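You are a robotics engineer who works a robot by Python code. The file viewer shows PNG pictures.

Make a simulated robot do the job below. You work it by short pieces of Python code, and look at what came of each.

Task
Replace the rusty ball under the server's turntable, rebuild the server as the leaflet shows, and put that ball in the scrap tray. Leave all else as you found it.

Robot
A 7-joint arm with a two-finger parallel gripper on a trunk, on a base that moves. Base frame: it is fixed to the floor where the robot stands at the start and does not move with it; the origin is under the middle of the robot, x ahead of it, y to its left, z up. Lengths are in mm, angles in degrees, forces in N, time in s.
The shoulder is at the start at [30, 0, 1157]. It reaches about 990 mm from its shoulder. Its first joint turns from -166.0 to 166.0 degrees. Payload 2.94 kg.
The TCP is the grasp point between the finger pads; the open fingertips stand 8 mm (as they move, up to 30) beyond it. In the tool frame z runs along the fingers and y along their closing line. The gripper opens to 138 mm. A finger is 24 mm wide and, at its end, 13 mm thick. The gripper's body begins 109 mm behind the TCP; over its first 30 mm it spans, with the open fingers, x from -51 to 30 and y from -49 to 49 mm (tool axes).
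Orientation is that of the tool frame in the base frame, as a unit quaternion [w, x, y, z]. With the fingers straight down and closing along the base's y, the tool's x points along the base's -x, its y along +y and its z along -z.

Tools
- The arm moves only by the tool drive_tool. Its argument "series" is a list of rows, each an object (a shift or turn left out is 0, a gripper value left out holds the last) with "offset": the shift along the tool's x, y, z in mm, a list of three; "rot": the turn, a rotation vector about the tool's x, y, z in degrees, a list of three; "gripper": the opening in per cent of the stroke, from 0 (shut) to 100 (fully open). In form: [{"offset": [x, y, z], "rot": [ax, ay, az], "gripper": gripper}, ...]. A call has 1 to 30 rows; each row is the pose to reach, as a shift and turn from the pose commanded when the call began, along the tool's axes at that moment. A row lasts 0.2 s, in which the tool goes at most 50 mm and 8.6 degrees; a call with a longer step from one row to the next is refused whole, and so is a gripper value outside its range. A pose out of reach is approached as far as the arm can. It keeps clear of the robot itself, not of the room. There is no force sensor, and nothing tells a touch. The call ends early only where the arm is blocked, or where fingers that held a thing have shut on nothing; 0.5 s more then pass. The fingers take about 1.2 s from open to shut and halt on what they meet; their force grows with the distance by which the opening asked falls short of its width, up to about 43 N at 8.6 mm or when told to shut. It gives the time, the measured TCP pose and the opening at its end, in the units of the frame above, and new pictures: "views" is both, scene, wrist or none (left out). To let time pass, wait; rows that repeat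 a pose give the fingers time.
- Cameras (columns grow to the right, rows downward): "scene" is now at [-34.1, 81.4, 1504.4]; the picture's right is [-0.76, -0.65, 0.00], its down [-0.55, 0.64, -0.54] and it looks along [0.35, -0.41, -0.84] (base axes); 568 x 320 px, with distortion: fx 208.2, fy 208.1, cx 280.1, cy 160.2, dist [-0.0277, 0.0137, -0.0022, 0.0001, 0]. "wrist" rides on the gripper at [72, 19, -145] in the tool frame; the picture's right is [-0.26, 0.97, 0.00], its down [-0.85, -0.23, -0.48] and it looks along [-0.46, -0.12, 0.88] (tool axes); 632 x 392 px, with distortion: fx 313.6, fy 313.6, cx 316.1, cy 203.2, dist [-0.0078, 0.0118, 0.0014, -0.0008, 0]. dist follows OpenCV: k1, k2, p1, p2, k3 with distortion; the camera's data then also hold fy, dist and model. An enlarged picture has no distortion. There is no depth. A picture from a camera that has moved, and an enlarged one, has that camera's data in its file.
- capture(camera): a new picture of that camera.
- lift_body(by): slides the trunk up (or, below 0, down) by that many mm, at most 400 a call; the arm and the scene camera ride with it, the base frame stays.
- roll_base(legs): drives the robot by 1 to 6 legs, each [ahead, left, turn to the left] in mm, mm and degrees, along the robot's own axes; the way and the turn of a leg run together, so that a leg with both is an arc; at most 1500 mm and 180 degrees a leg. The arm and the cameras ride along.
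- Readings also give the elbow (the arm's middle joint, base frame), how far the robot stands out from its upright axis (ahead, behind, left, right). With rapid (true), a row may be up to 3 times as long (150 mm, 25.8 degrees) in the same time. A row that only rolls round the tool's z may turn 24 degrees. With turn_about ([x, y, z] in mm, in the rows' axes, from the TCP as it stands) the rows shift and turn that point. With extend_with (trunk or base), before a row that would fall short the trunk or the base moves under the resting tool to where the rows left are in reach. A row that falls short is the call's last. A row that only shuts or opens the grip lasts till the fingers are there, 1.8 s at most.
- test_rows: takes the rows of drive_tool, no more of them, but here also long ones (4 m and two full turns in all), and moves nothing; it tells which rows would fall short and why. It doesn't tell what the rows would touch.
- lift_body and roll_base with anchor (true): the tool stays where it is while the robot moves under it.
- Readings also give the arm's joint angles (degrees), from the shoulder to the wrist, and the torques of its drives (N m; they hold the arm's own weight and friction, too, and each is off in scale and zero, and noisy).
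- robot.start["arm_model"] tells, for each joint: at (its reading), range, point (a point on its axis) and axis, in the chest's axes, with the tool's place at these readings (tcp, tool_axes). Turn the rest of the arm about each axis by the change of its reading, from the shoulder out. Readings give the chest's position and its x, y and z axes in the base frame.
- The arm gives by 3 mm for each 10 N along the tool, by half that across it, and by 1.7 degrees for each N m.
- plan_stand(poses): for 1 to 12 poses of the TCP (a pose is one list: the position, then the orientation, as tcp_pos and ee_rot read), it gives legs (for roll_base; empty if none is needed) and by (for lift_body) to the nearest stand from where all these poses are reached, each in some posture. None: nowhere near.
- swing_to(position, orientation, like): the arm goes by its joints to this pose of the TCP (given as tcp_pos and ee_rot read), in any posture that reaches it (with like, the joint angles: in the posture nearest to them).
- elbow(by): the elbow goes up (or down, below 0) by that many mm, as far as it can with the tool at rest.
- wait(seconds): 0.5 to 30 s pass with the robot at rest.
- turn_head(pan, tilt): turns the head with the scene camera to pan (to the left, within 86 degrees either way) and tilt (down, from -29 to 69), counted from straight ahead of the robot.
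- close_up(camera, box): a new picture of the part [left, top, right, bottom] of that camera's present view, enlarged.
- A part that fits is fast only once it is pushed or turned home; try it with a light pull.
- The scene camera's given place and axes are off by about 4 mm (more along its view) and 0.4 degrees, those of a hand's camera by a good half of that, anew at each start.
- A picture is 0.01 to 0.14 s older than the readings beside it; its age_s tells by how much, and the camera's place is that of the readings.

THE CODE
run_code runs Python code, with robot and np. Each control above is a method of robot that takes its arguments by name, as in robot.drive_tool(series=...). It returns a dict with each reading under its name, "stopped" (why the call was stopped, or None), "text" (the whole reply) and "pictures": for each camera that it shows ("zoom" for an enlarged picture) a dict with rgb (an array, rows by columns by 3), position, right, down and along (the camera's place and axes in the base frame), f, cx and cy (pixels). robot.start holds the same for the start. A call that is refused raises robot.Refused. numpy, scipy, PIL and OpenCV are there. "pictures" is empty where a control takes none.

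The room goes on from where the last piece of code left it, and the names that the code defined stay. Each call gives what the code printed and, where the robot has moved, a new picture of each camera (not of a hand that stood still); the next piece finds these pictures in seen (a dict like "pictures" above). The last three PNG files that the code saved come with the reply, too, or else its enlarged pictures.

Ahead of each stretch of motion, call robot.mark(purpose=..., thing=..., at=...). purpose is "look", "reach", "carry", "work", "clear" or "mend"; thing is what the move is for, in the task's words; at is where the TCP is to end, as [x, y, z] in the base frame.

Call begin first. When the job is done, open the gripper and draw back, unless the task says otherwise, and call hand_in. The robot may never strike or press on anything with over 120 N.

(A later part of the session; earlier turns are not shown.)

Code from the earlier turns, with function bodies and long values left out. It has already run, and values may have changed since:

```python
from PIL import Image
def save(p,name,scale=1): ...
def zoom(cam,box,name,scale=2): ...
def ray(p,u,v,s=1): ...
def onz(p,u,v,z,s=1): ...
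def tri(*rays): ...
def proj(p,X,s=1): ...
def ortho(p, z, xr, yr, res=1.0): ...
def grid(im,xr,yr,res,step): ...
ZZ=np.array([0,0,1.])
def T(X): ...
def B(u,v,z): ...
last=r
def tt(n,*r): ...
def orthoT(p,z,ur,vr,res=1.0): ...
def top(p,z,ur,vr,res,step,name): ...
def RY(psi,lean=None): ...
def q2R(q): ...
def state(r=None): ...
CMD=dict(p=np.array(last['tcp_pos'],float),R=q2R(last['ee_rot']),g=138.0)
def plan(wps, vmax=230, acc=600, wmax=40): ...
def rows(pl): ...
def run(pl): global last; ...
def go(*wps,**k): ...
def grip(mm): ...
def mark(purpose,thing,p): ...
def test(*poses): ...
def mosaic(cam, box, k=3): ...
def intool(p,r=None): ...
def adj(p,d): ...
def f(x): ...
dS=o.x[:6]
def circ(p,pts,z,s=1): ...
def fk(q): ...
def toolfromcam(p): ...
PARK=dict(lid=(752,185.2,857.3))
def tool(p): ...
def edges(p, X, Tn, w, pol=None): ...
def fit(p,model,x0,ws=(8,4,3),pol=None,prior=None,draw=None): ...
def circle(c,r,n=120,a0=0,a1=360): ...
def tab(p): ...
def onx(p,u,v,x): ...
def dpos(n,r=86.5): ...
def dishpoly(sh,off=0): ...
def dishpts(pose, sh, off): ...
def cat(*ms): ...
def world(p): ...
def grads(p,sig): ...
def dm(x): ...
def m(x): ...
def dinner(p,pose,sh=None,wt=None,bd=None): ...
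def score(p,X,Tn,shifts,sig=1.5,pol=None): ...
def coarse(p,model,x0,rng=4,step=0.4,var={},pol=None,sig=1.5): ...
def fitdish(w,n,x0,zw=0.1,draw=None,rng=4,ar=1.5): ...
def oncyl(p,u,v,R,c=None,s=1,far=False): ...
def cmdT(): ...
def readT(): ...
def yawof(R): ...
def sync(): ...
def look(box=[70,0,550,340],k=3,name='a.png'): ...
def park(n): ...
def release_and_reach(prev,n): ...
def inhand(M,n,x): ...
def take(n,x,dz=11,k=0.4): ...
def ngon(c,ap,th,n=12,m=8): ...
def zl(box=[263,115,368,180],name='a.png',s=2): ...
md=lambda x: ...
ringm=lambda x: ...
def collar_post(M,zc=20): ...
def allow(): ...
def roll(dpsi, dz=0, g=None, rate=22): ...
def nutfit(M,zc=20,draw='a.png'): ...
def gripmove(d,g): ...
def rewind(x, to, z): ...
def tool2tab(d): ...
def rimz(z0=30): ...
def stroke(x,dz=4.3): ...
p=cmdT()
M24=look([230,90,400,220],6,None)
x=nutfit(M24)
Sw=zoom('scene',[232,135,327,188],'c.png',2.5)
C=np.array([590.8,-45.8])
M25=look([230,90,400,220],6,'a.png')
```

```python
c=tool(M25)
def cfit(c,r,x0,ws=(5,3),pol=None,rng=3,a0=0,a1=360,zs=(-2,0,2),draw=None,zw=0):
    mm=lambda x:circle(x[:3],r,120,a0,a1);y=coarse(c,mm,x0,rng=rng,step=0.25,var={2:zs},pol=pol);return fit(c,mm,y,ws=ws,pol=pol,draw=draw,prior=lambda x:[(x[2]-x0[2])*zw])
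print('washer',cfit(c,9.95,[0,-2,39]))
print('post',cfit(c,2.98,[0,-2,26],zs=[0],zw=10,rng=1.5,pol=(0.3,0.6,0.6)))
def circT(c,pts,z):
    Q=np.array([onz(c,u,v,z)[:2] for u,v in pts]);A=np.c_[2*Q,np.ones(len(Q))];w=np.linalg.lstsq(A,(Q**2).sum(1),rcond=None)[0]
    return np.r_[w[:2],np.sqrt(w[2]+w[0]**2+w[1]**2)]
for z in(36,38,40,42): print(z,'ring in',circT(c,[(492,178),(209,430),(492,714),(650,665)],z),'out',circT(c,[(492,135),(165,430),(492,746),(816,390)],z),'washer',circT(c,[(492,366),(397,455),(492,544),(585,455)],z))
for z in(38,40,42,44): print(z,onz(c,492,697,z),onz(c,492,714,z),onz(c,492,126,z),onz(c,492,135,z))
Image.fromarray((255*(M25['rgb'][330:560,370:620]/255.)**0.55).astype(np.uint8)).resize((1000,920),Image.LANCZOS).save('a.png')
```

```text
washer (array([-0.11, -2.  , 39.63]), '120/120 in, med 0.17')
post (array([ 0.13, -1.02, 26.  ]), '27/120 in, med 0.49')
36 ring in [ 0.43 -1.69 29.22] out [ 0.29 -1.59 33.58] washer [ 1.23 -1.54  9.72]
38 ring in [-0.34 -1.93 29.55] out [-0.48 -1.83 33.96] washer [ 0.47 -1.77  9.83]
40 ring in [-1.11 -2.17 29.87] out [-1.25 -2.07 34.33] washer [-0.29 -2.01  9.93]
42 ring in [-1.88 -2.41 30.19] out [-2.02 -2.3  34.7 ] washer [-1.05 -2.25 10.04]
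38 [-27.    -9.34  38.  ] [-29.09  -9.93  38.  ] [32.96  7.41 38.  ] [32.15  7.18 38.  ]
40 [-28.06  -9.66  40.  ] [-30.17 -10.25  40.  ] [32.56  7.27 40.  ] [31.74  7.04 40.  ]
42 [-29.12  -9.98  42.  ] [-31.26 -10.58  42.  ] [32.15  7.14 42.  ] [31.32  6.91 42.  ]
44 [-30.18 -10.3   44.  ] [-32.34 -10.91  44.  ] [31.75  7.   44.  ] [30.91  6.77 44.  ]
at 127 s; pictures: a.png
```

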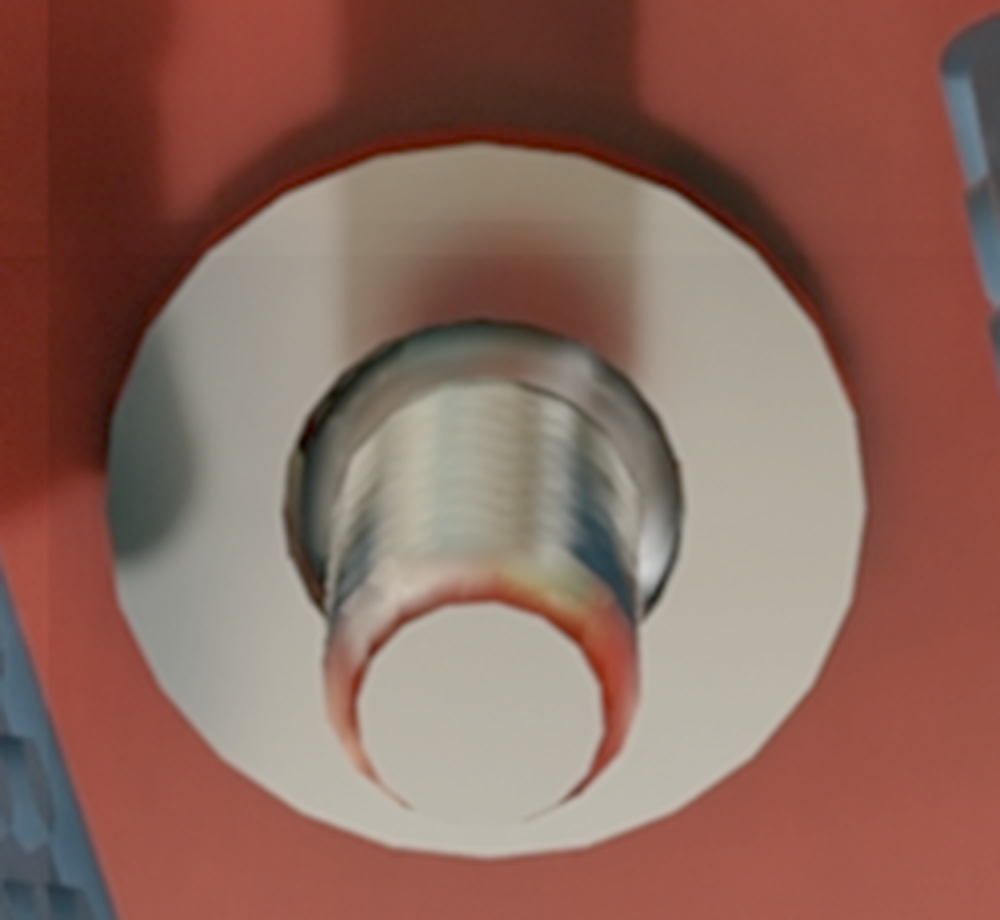

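```python
go(dict(p=tuple(cmdT()+[0.7,-2.0,-4]),v=25,r=0),dict(p=tuple(cmdT()+[0.7,-2.0,-12.6]),v=20))
M26=look([230,90,400,220],6,None);c=tool(M26)
print('washer',cfit(c,9.95,[0,0,28],draw='a.png'))
```

```text
t 127.7 tcp [591.11 -46.45 879.1 ] yaw 0.38 lean(u,v) 0.11 0.02 grip 25.8 stop None j [-17.8  35.4 -12.7 114.3  14.1  31.6  -5.2] | err [-0.39  1.35  0.7 ] tq [0.68, -14.93, -2.47, -5.44, 0.3, -0.05, -0.12]
washer (array([ 1.69,  0.61, 27.64]), '120/120 in, med 0.18')
at 128 s; pictures: scene, wrist, a.png
```

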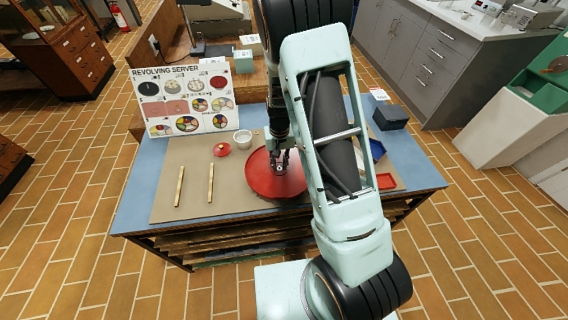

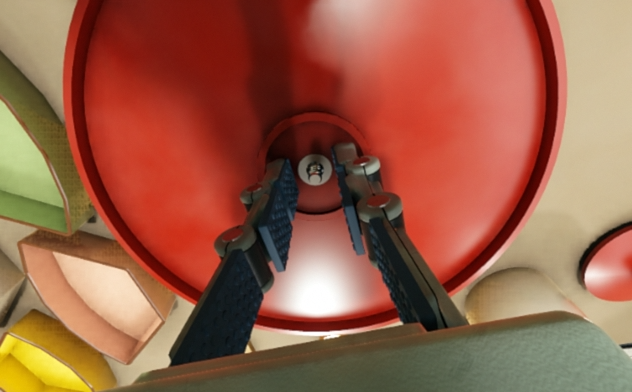

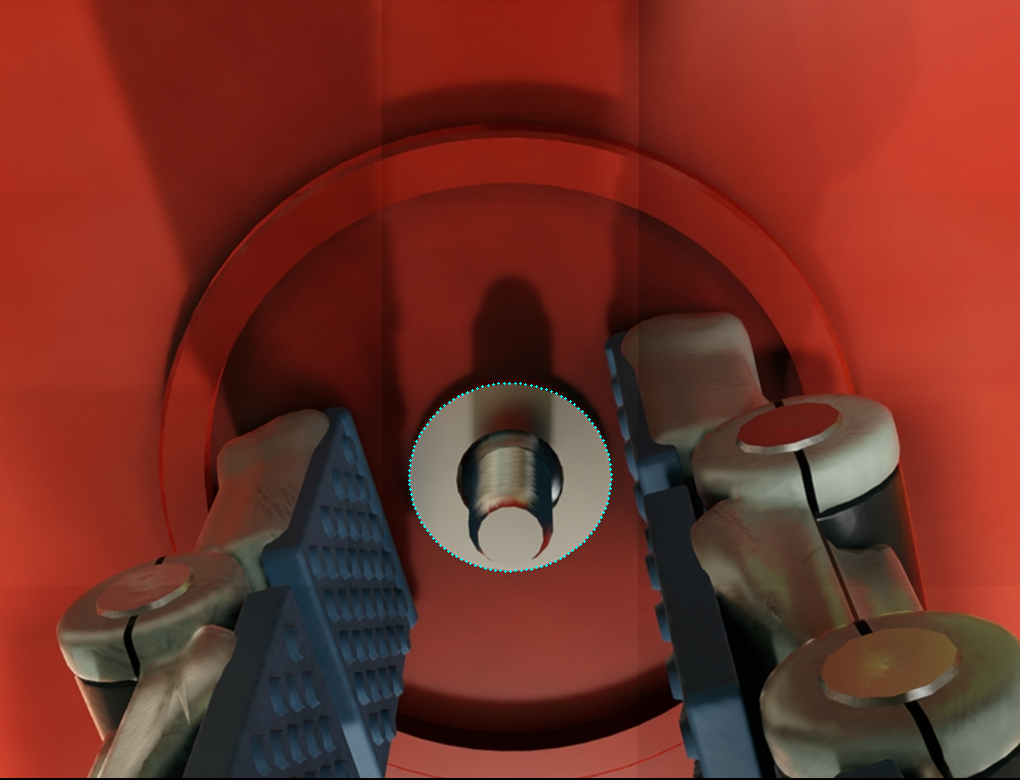

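```python
gripmove((-0.3,0.3,0),15)
M27=look([230,90,400,220],6,None);print('washer',cfit(tool(M27),9.95,[0,0,28],draw='b.png'))
assert last['grip_width']>17
p=cmdT();mark('carry','washer',(767,-164,849))
go(dict(p=tuple(p+[0,0,7]),v=15))
M28=look([230,90,400,220],6,None);print('washer',cfit(tool(M28),9.95,[0,0,28],draw='a.png'))
```

```text
t 133.0 tcp [592.05 -46.95 879.7 ] yaw -0.20 lean(u,v) 0.13 -0.09 grip 15.2 stop None j [-17.9  35.4 -12.8 114.3  14.2  31.6  -4.8] | err [0.85 0.55 1.3 ] tq [0.4, -14.5, -2.51, -5.03, 0.18, 0.03, -0.08]
washer (array([ 1.73,  0.17, 28.42]), '71/120 in, med 0.26')
Traceback (most recent call last):
  File "code57", line 4, in <module>
    assert last['grip_width']>17
           ^^^^^^^^^^^^^^^^^^^^^
AssertionError
at 133 s; pictures: scene, wrist, b.png
```

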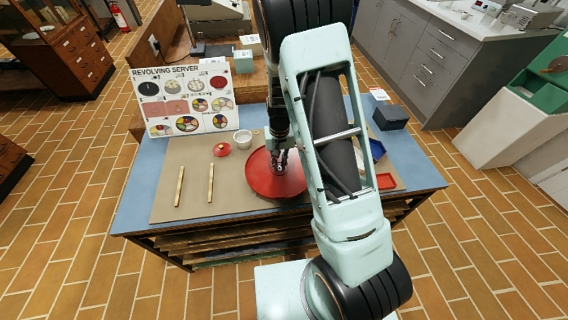

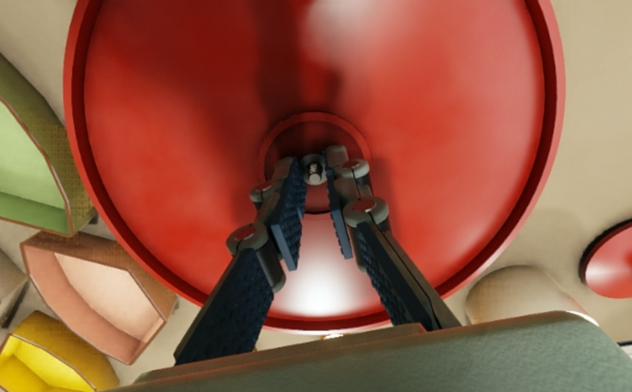

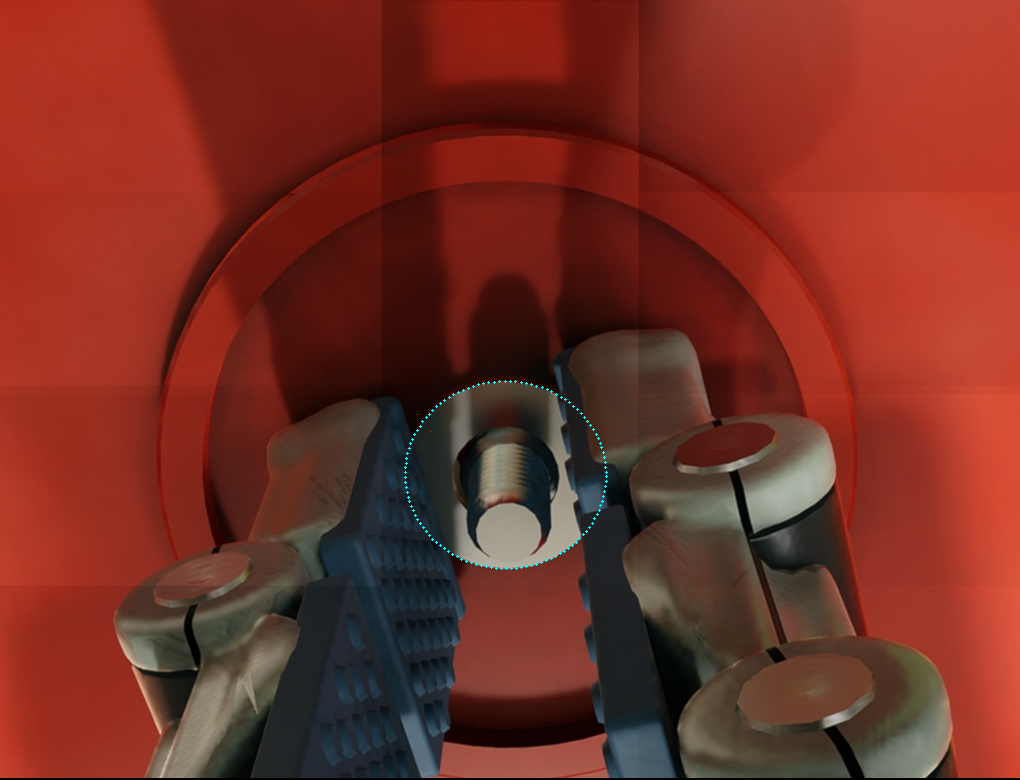

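```python
p=cmdT();mark('mend','washer',p-[0,0,1.4])
run([(CMD['p'],CMD['R'],24),(CMD['p']-ZZ*1.4,CMD['R'],24)])
M29=look([230,90,400,220],6,None);print('washer',cfit(tool(M29),9.95,[1,0,28],draw='a.png'))
```

```text
t 133.9 tcp [590.67 -47.26 880.7 ] yaw -0.20 lean(u,v) 0.25 -0.07 grip 24.6 stop None j [-17.9  35.4 -12.7 114.5  14.2  31.3  -4.9] | err [-0.53  0.24  3.7 ] tq [-0.08, -14.57, -2.37, -4.37, 0.25, 0.2, -0.07]
washer (array([ 1.64,  0.44, 27.7 ]), '120/120 in, med 0.20')
at 134 s; pictures: scene, wrist, a.png
```

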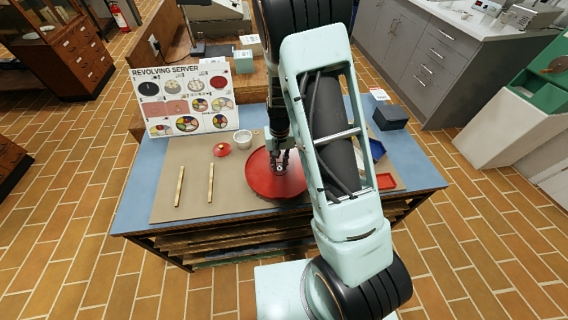

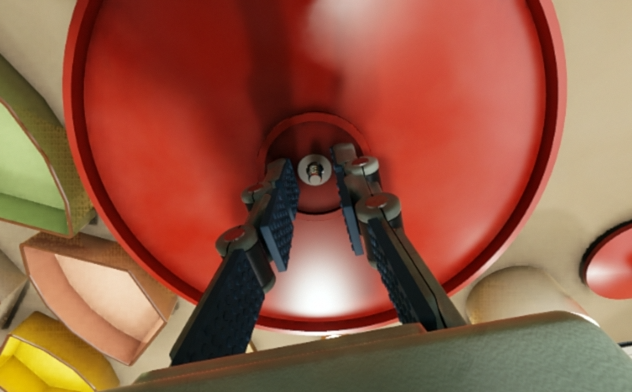

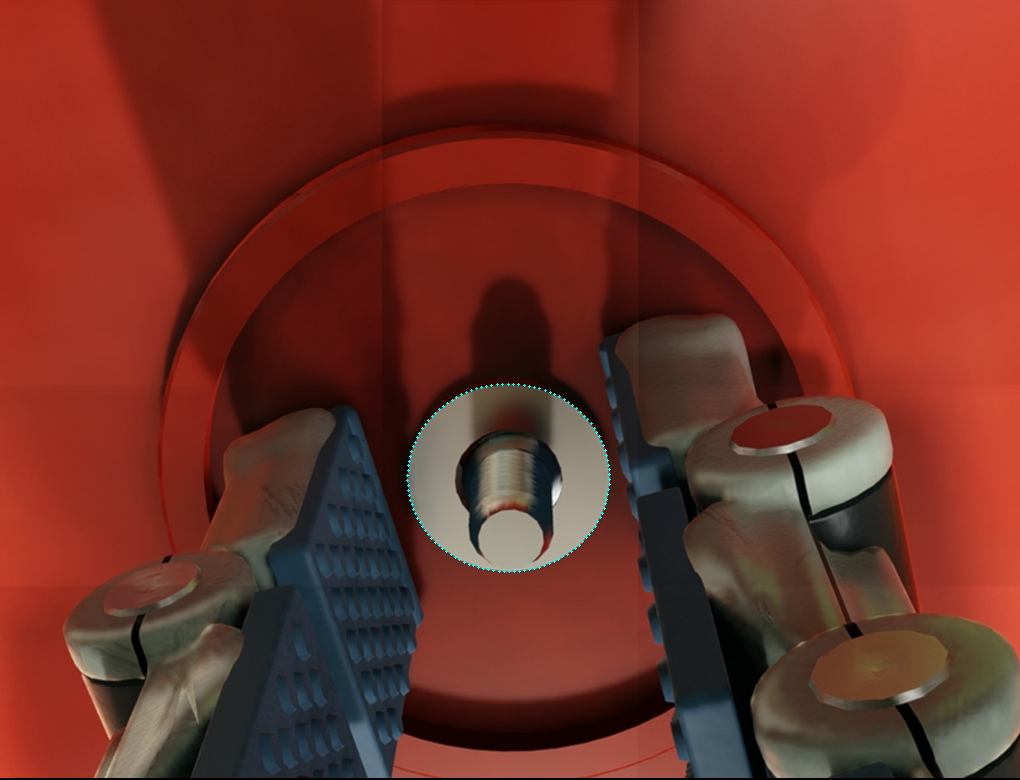

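```python
run([(CMD['p']-ZZ*0.6,CMD['R'],24),(CMD['p']-ZZ*0.6,CMD['R'],18.2)])
M30=look([230,90,400,220],6,None);print('washer',cfit(tool(M30),9.95,[1,0,28],draw='a.png'))
```

```text
t 134.6 tcp [591.35 -46.25 879.9 ] yaw -0.20 lean(u,v) 0.07 0.25 grip 17.1 stop None j [-17.5  35.5 -12.6 114.1  14.3  31.8  -5.1] | err [0.15 1.25 3.5 ] tq [1.2, -13.59, -2.45, -3.03, 0.05, 0.36, -0.1]
washer (array([ 1.79,  0.5 , 27.83]), '82/120 in, med 0.26')
at 135 s; pictures: scene, wrist, a.png
```

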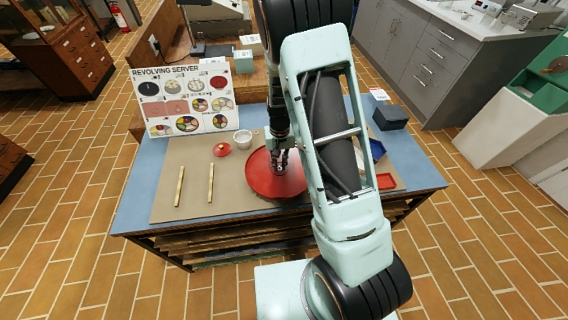

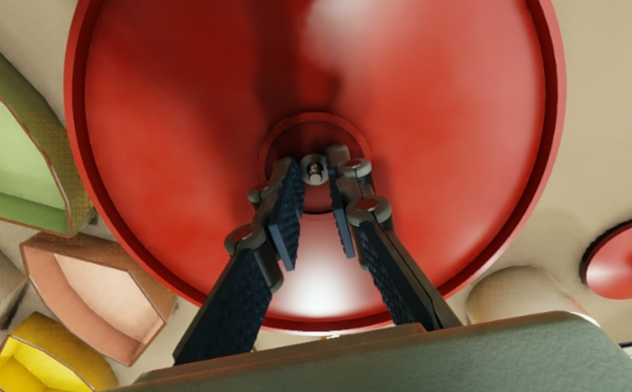

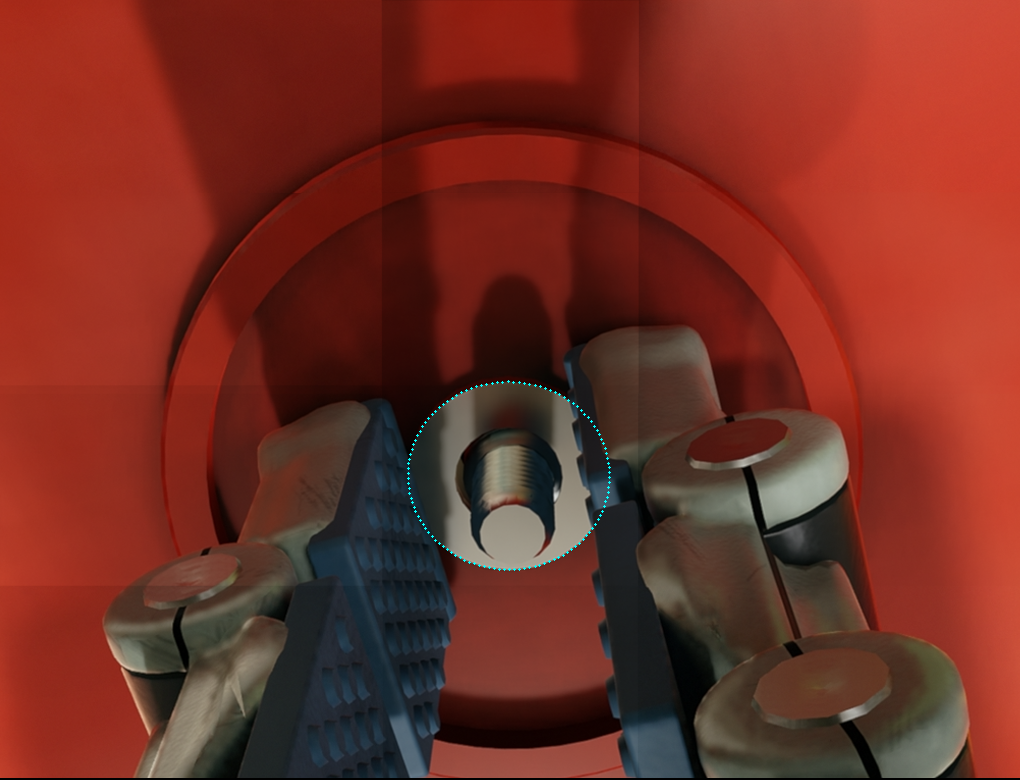

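```python
mark('carry','washer',(767,-164,849))
go(dict(p=(*cmdT()[:2],883),v=12))
M31=look([230,90,400,220],6,None);print('washer',cfit(tool(M31),9.95,[1,0,29],draw='a.png',zs=(-2,0,2,4)))
```

```text
t 135.6 tcp [592.11 -46.28 882.8 ] yaw -0.20 lean(u,v) -0.25 0.07 grip 17.1 stop None j [-17.8  35.1 -12.9 114.   14.   32.5  -4.8] | err [ 0.91  1.22 -0.2 ] tq [-0.12, -16.27, -2.83, -6.13, 0.15, 0.21, -0.05]
washer (array([ 1.01,  0.7 , 30.41]), '82/120 in, med 0.32')
at 136 s; pictures: scene, wrist, a.png
```

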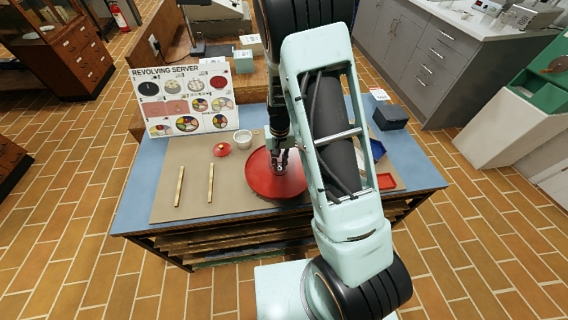

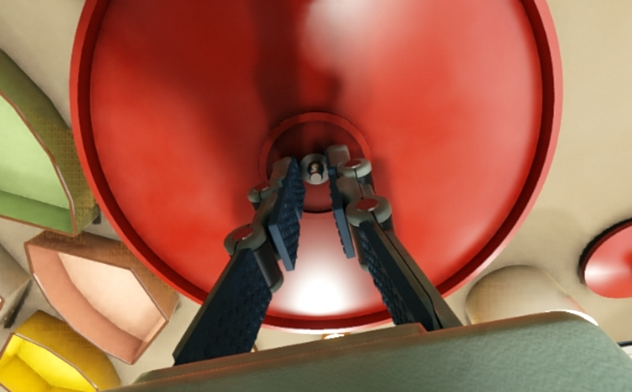

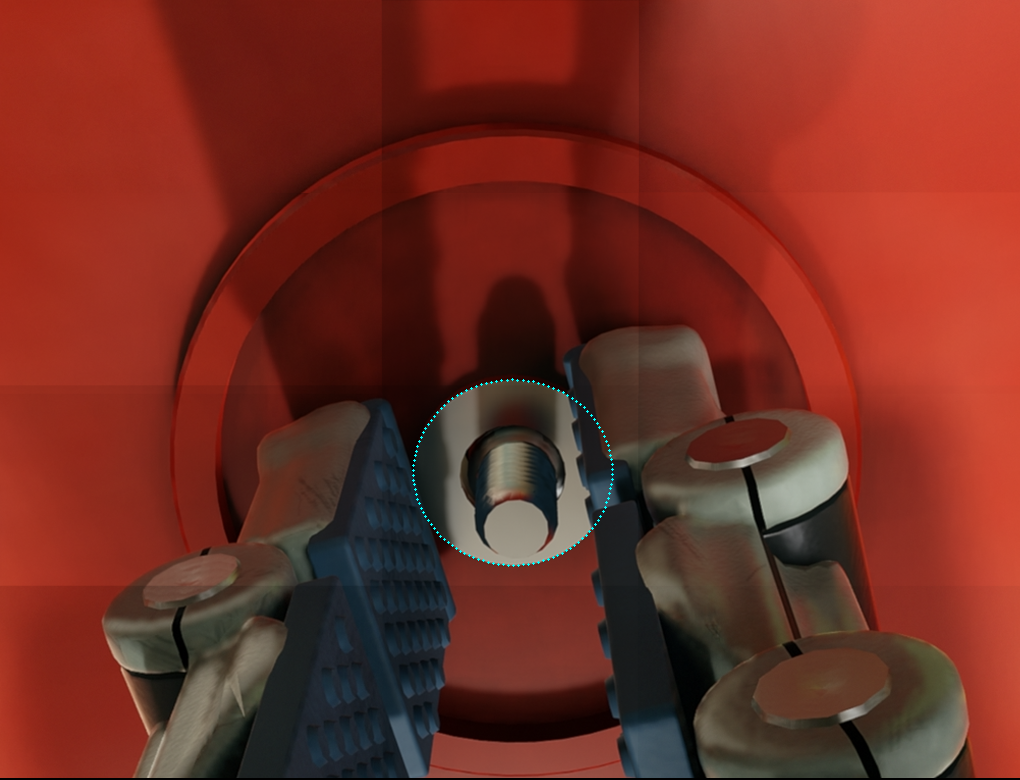

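```python
p=cmdT()+[0,0.6,0];mark('reach','turntable',(p[0],p[1],879))
run([(B(p[0],p[1],888),CMD['R'],20),(B(p[0],p[1],891),CMD['R'],35),(B(p[0],p[1],891),CMD['R'],78),(B(p[0],p[1],887),CMD['R'],78),(B(p[0],p[1],882.5),CMD['R'],78),(B(p[0],p[1],879.2),CMD['R'],78)])
M32=look([210,90,420,220],6,None);c=tool(M32);print('washer',cfit(c,9.95,[1,0,27],draw='a.png'))
print('ring',cfit(c,29.5,[1,0,25],rng=2))
```

```text
t 137.7 tcp [591.8  -46.29 879.5 ] yaw -0.20 lean(u,v) -0.25 0.07 grip 78.2 stop None j [-17.7  35.5 -12.6 114.   14.1  32.2  -4.7] | err [0.6  0.61 0.3 ] tq [0.27, -16.11, -2.36, -6.02, 0.31, 0.02, -0.05]
washer (array([ 1.08,  0.15, 28.43]), '120/120 in, med 0.21')
ring (array([ 1.65,  0.62, 24.78]), '115/120 in, med 0.22')
at 138 s; pictures: scene, wrist, a.png
```

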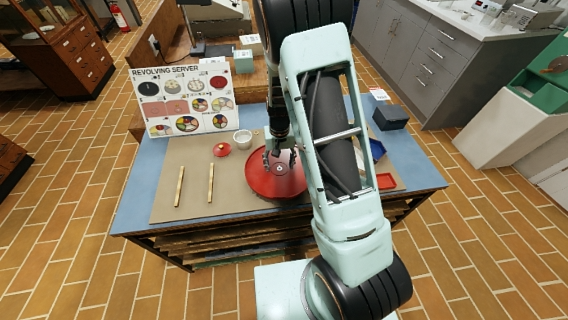

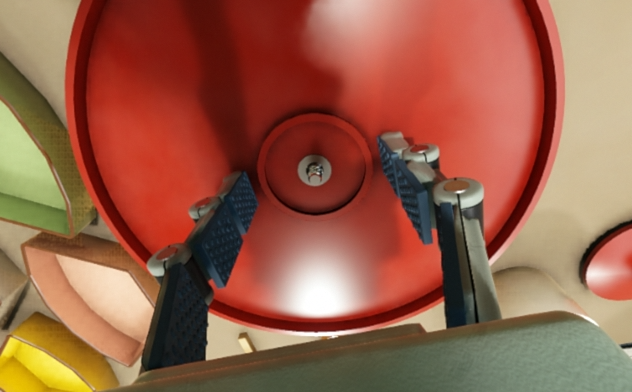

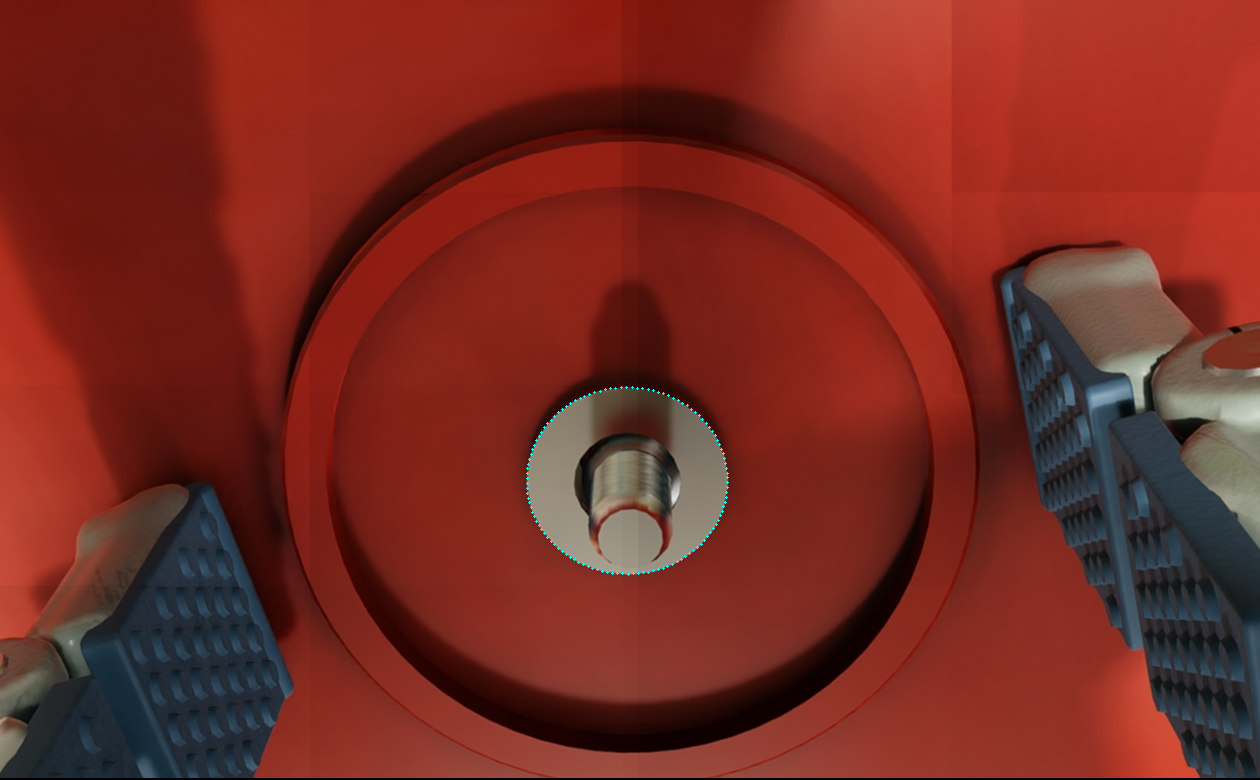

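```python
gripmove((-0.3,0.2,-1.9),60)
M33=look([210,90,420,220],6,None);c=tool(M33);print('washer',cfit(c,9.95,[1,0,27],draw='b.png'));print('ring',cfit(c,29.5,[1,0,23],rng=2))
F33=look([40,0,590,345],2.4,None)
assert last['grip_width']>63
TT0=cmdT();mark('carry','turntable',(590,290,862))
go(dict(p=tuple(TT0+[0,0,7]),v=12))
M34=look([210,90,420,220],6,None);c=tool(M34);print('washer',cfit(c,9.95,[1,0,27],draw='a.png'));print('ring',cfit(c,29.5,[1,0,23],rng=2))
F34=look([40,0,590,345],2.4,None)
```

```text
t 138.5 tcp [591.6  -45.51 877.8 ] yaw -0.20 lean(u,v) -0.25 0.07 grip 69.0 stop None j [-17.7  35.7 -12.6 114.   14.1  32.1  -4.7] | err [0.7  1.19 0.5 ] tq [0.38, -16.83, -2.39, -5.67, 0.2, 0.05, -0.06]
washer (array([ 1.43, -0.14, 26.77]), '120/120 in, med 0.23')
ring (array([ 2.  ,  0.4 , 23.12]), '115/120 in, med 0.24')
t 139.6 tcp [592.69 -44.99 882.9 ] yaw -0.20 lean(u,v) -0.23 -0.04 grip 69.0 stop None j [-18.1  35.1 -12.9 113.9  13.8  32.7  -4.4] | err [ 1.79  1.71 -1.4 ] tq [0.48, -17.85, -1.95, -6.84, 0.49, 0.23, -0.14]
washer (array([ 1.44, -0.25, 26.78]), '120/120 in, med 0.23')
ring (array([ 2.01,  0.39, 23.12]), '115/120 in, med 0.25')
at 140 s; pictures: scene, wrist, b.png, a.png
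```

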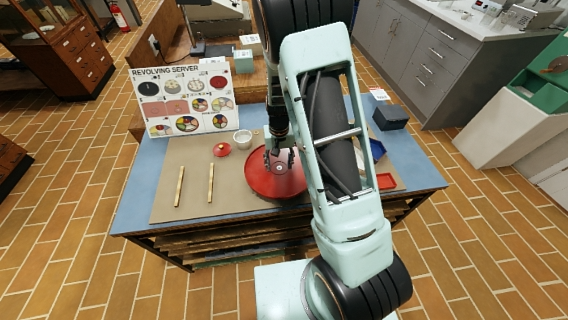

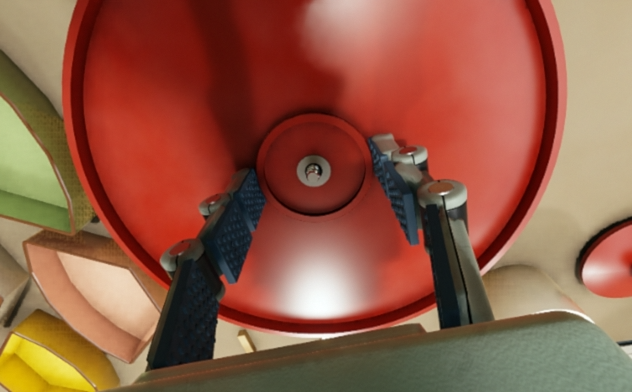

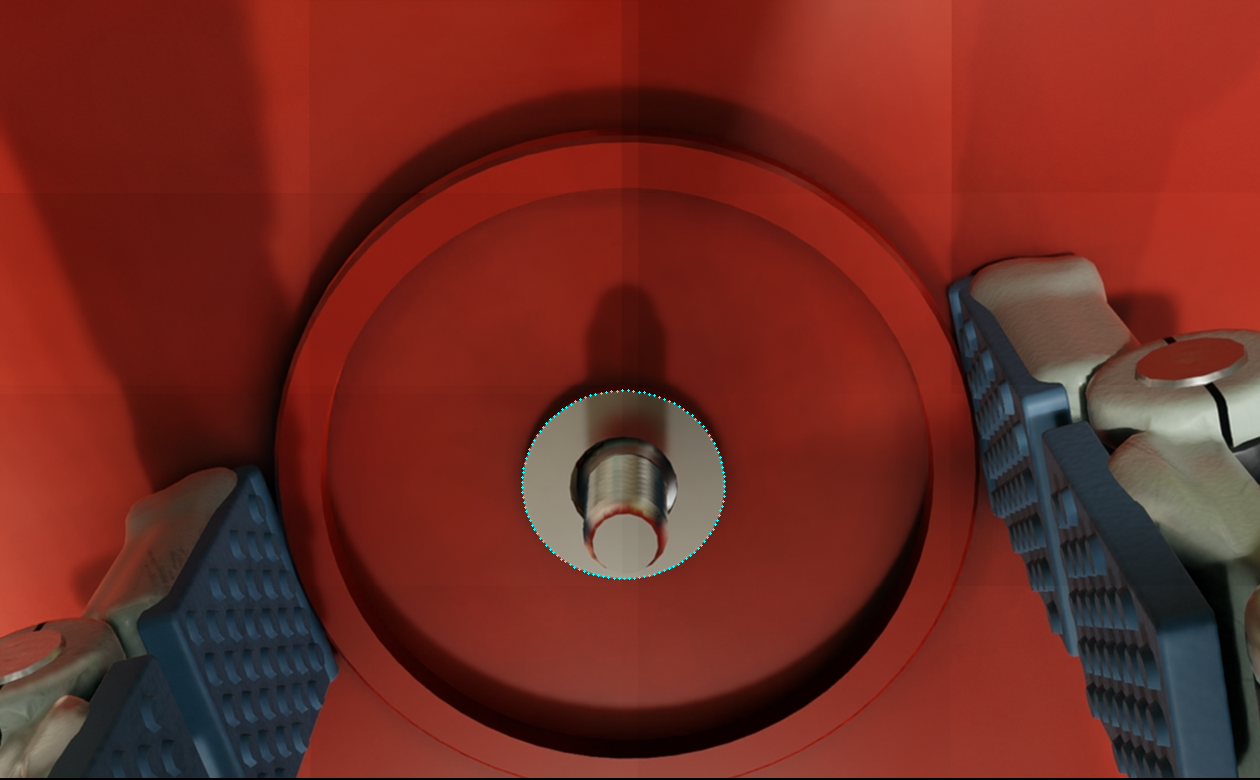

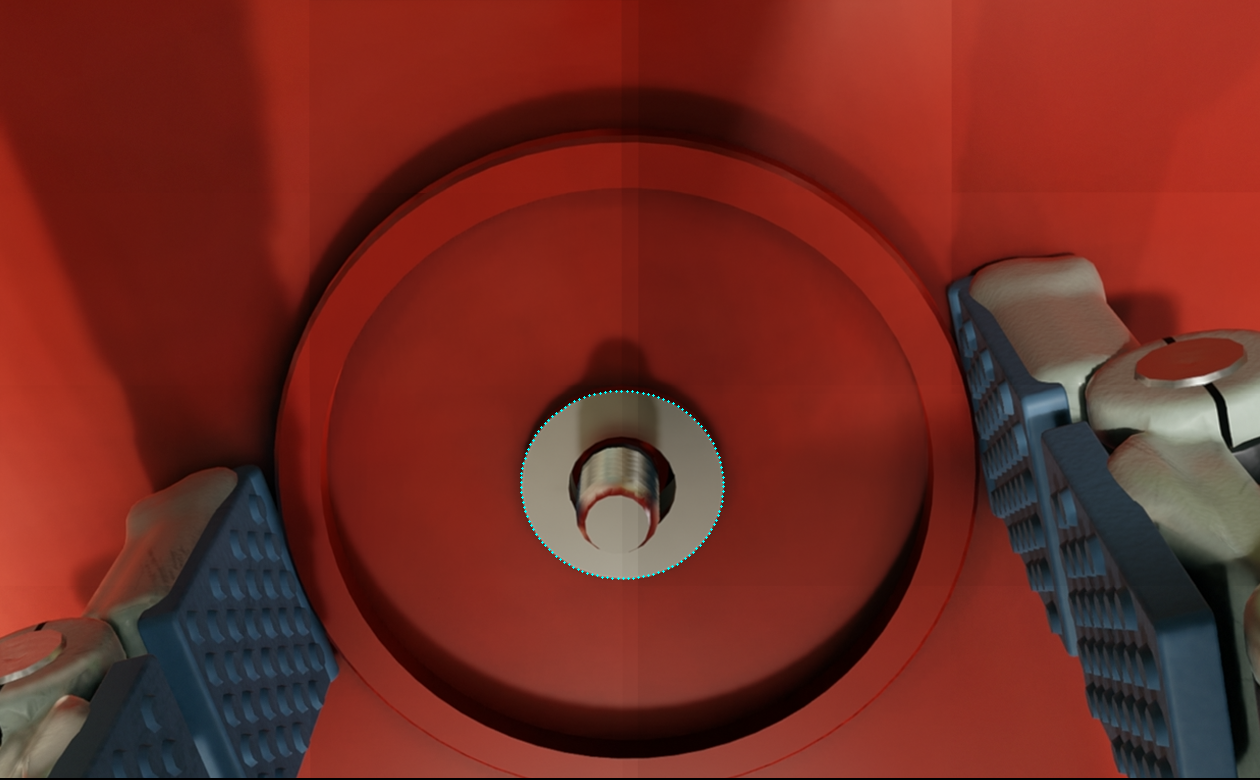

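```python
p=TT0
go(dict(p=(p[0]-0.3,p[1]-0.4,p[2]+30),v=30,r=0),dict(p=(p[0],p[1],p[2]+52),r=11,v=60),dict(p=(590,285.5,p[2]+45),r=25),dict(p=(590,285.5,872),v=60),dict(p=(590,285.5,861),v=20),vmax=140,acc=200)
M35=look([210,90,420,220],6,None);c=tool(M35);print('washer',cfit(c,9.95,[1,0,27],draw='a.png'));print('ring',cfit(c,29.5,[1,0,23],rng=2))
zoom('scene',[140,135,300,225],'c.png',2.5);
```

```text
t 145.3 tcp [590.74 286.85 863.1 ] yaw 0.15 lean(u,v) 0.07 0.25 grip 69.0 stop None j [-49.1  52.9 -11.5  81.2  12.6  47.   33. ] | err [0.74 1.35 2.1 ] tq [-0.2, -22.25, -3.09, -8.03, 0.28, 0.09, -0.01]
washer (array([ 1.37, -0.28, 27.01]), '120/120 in, med 0.17')
ring (array([ 1.92,  0.37, 23.41]), '112/120 in, med 0.17')
at 145 s; pictures: scene, wrist, a.png, c.png
```

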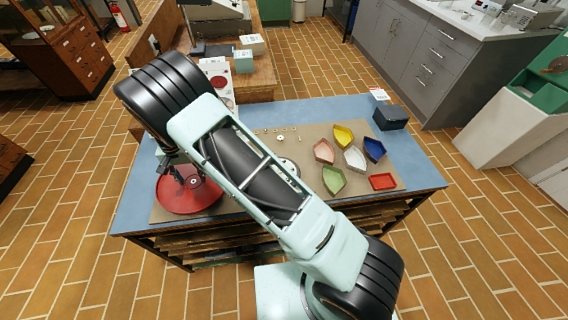

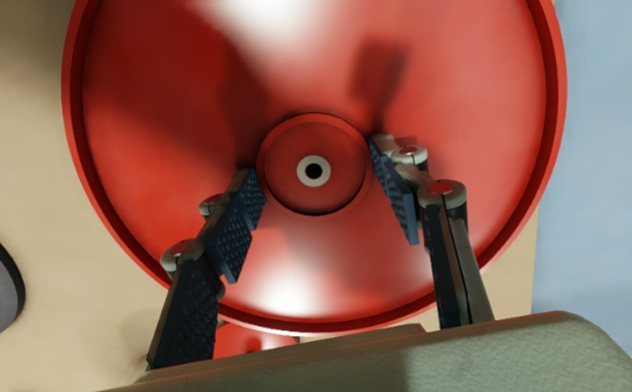

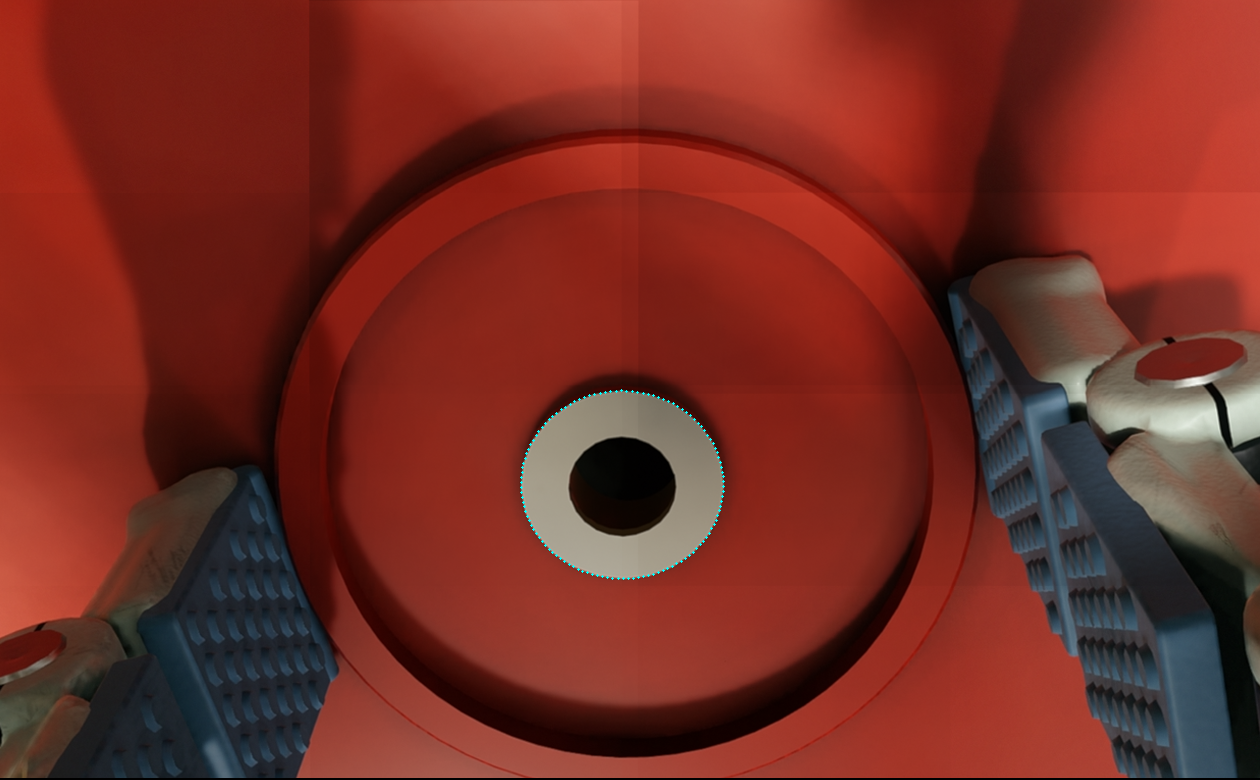

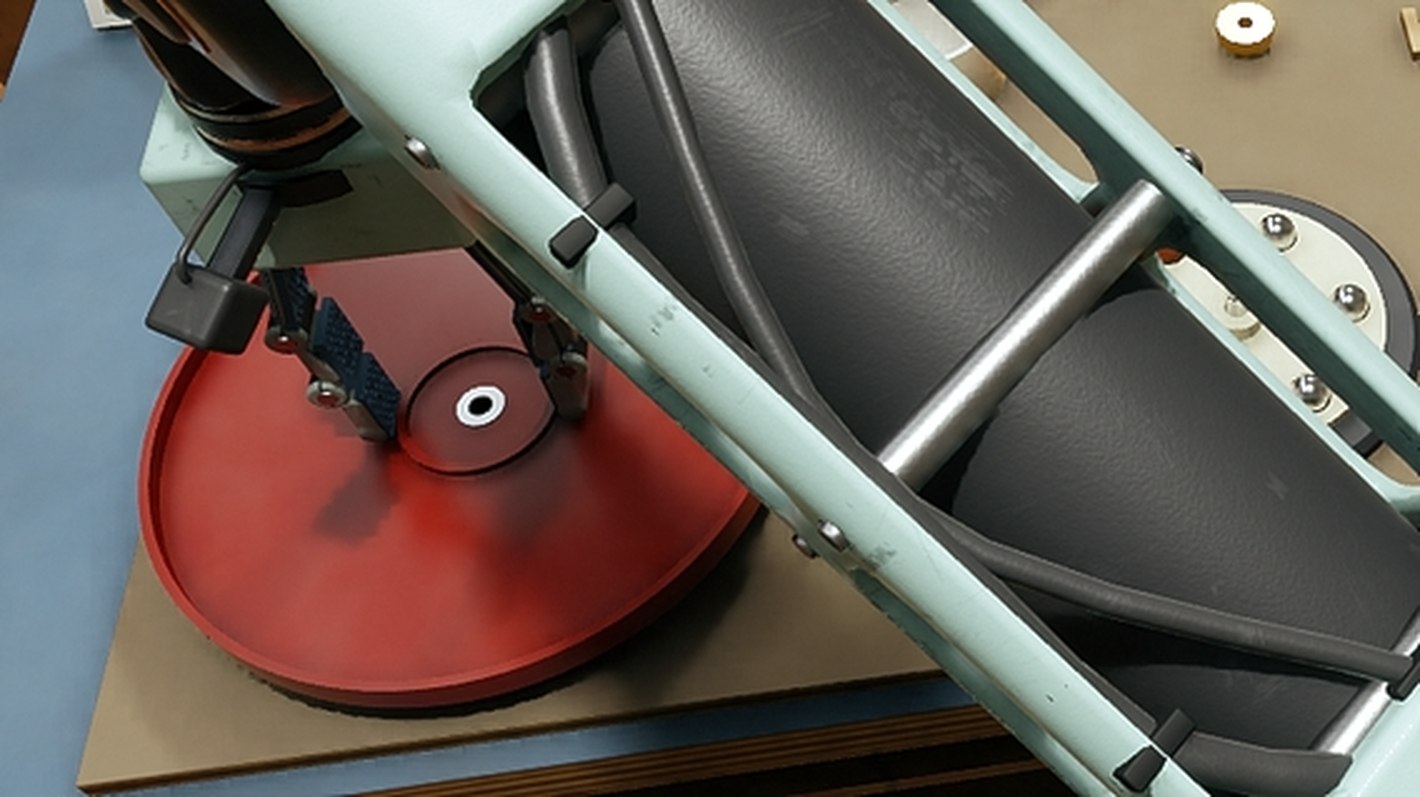

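```python
go(dict(p=(590,285.5,859.3),v=10))
Sr=zoom('scene',[232,135,327,188],'c.png',2.5)
```

```text
t 145.7 tcp [590.7  286.95 863.  ] yaw 0.15 lean(u,v) 0.09 0.13 grip 69.0 stop None j [-49.2  53.  -11.5  81.   12.5  47.1  33.1] | err [0.7  1.45 3.7 ] tq [0.81, -20.74, -2.33, -6.8, 0.43, -0.58, -0.28]
at 146 s; pictures: scene, wrist, c.png
```

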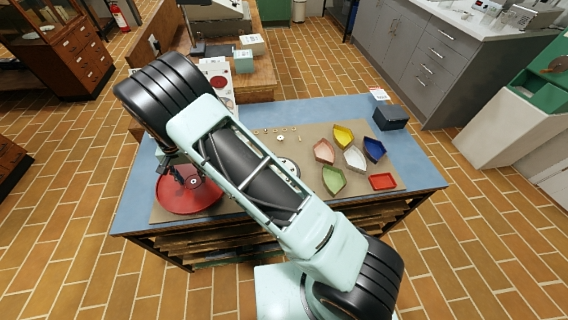

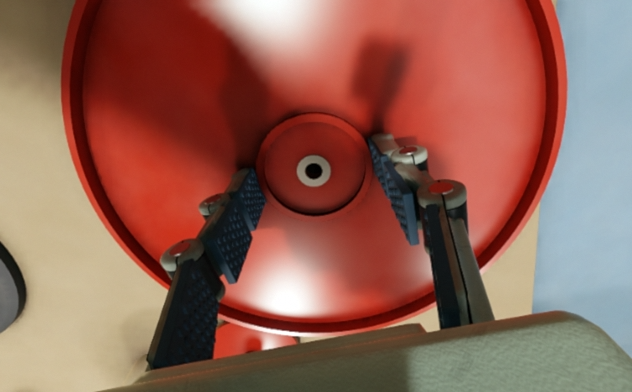

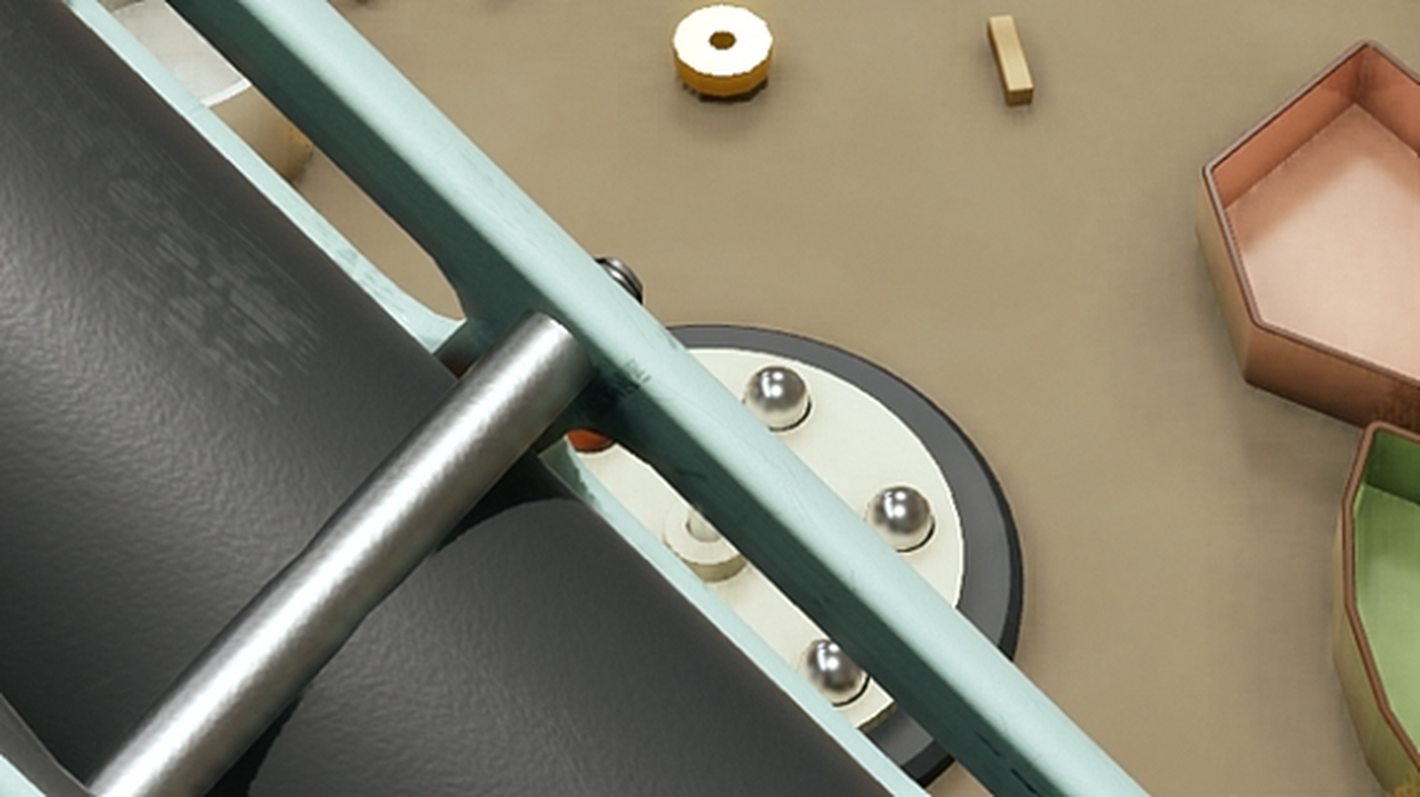

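```python
s=tab(adj(Sr,dS));off=np.r_[C,0]-onz(tab(adj(Sw,dS)),708,505,851.5,2.5)*[1,1,0];print(off)
for uv in[(777,396),(901,516),(588,420)]:
    q=onz(s,*uv,834.5,2.5)+off;d=q[:2]-C;print(q,np.linalg.norm(d),np.degrees(np.arctan2(d[1],d[0])))
PARK['tt']=(590,285.5,861.5)
mark('clear','turntable',(590,285.5,915)); gripmove((0,0,2.0),79)
print('ring',cfit(tool(look([210,90,420,220],6,None)),29.5,[1,0,23],rng=2))
mark('reach','rusty ball',(q[0],q[1],861))
go(dict(p=(590,285.5,922),r=25,g=75),dict(p=(q[0],q[1],925),g=32,r=20),dict(p=(q[0],q[1],885),v=80))
M36=look([130,0,450,260],4,'a.png')
Sr2=zoom('scene',[232,145,327,198],'c.png',2.5)
```

```text
[ 3.85 -0.99  0.  ]
[636.64 -71.51 834.5 ] 52.55629254205309 -29.290054012230073
[591.42 -97.78 834.5 ] 51.98389585941961 -89.31725246600806
[636.27 -19.06 834.5 ] 52.7473949729251 30.464258996998595
t 146.5 tcp [591.35 286.66 862.9 ] yaw 0.27 lean(u,v) -0.02 0.11 grip 79.3 stop None j [-48.9  53.1 -11.4  80.7  12.6  47.5  33. ] | err [1.35 1.16 1.6 ] tq [-0.17, -21.95, -2.86, -7.42, 0.27, 0.03, -0.05]
ring (array([ 2.54,  0.54, 23.27]), '119/120 in, med 0.14')
t 149.4 tcp [634.13 -19.01 884.1 ] yaw 0.13 lean(u,v) 0.09 0.13 grip 33.7 stop None j [-19.5  39.5 -12.5 104.3  13.2  37.6  -1.1] | err [-2.13  0.05 -0.9 ] tq [0.47, -17.67, -2.43, -6.55, 0.19, -0.03, -0.09]
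at 149 s; pictures: scene, wrist, a.png, c.png
```

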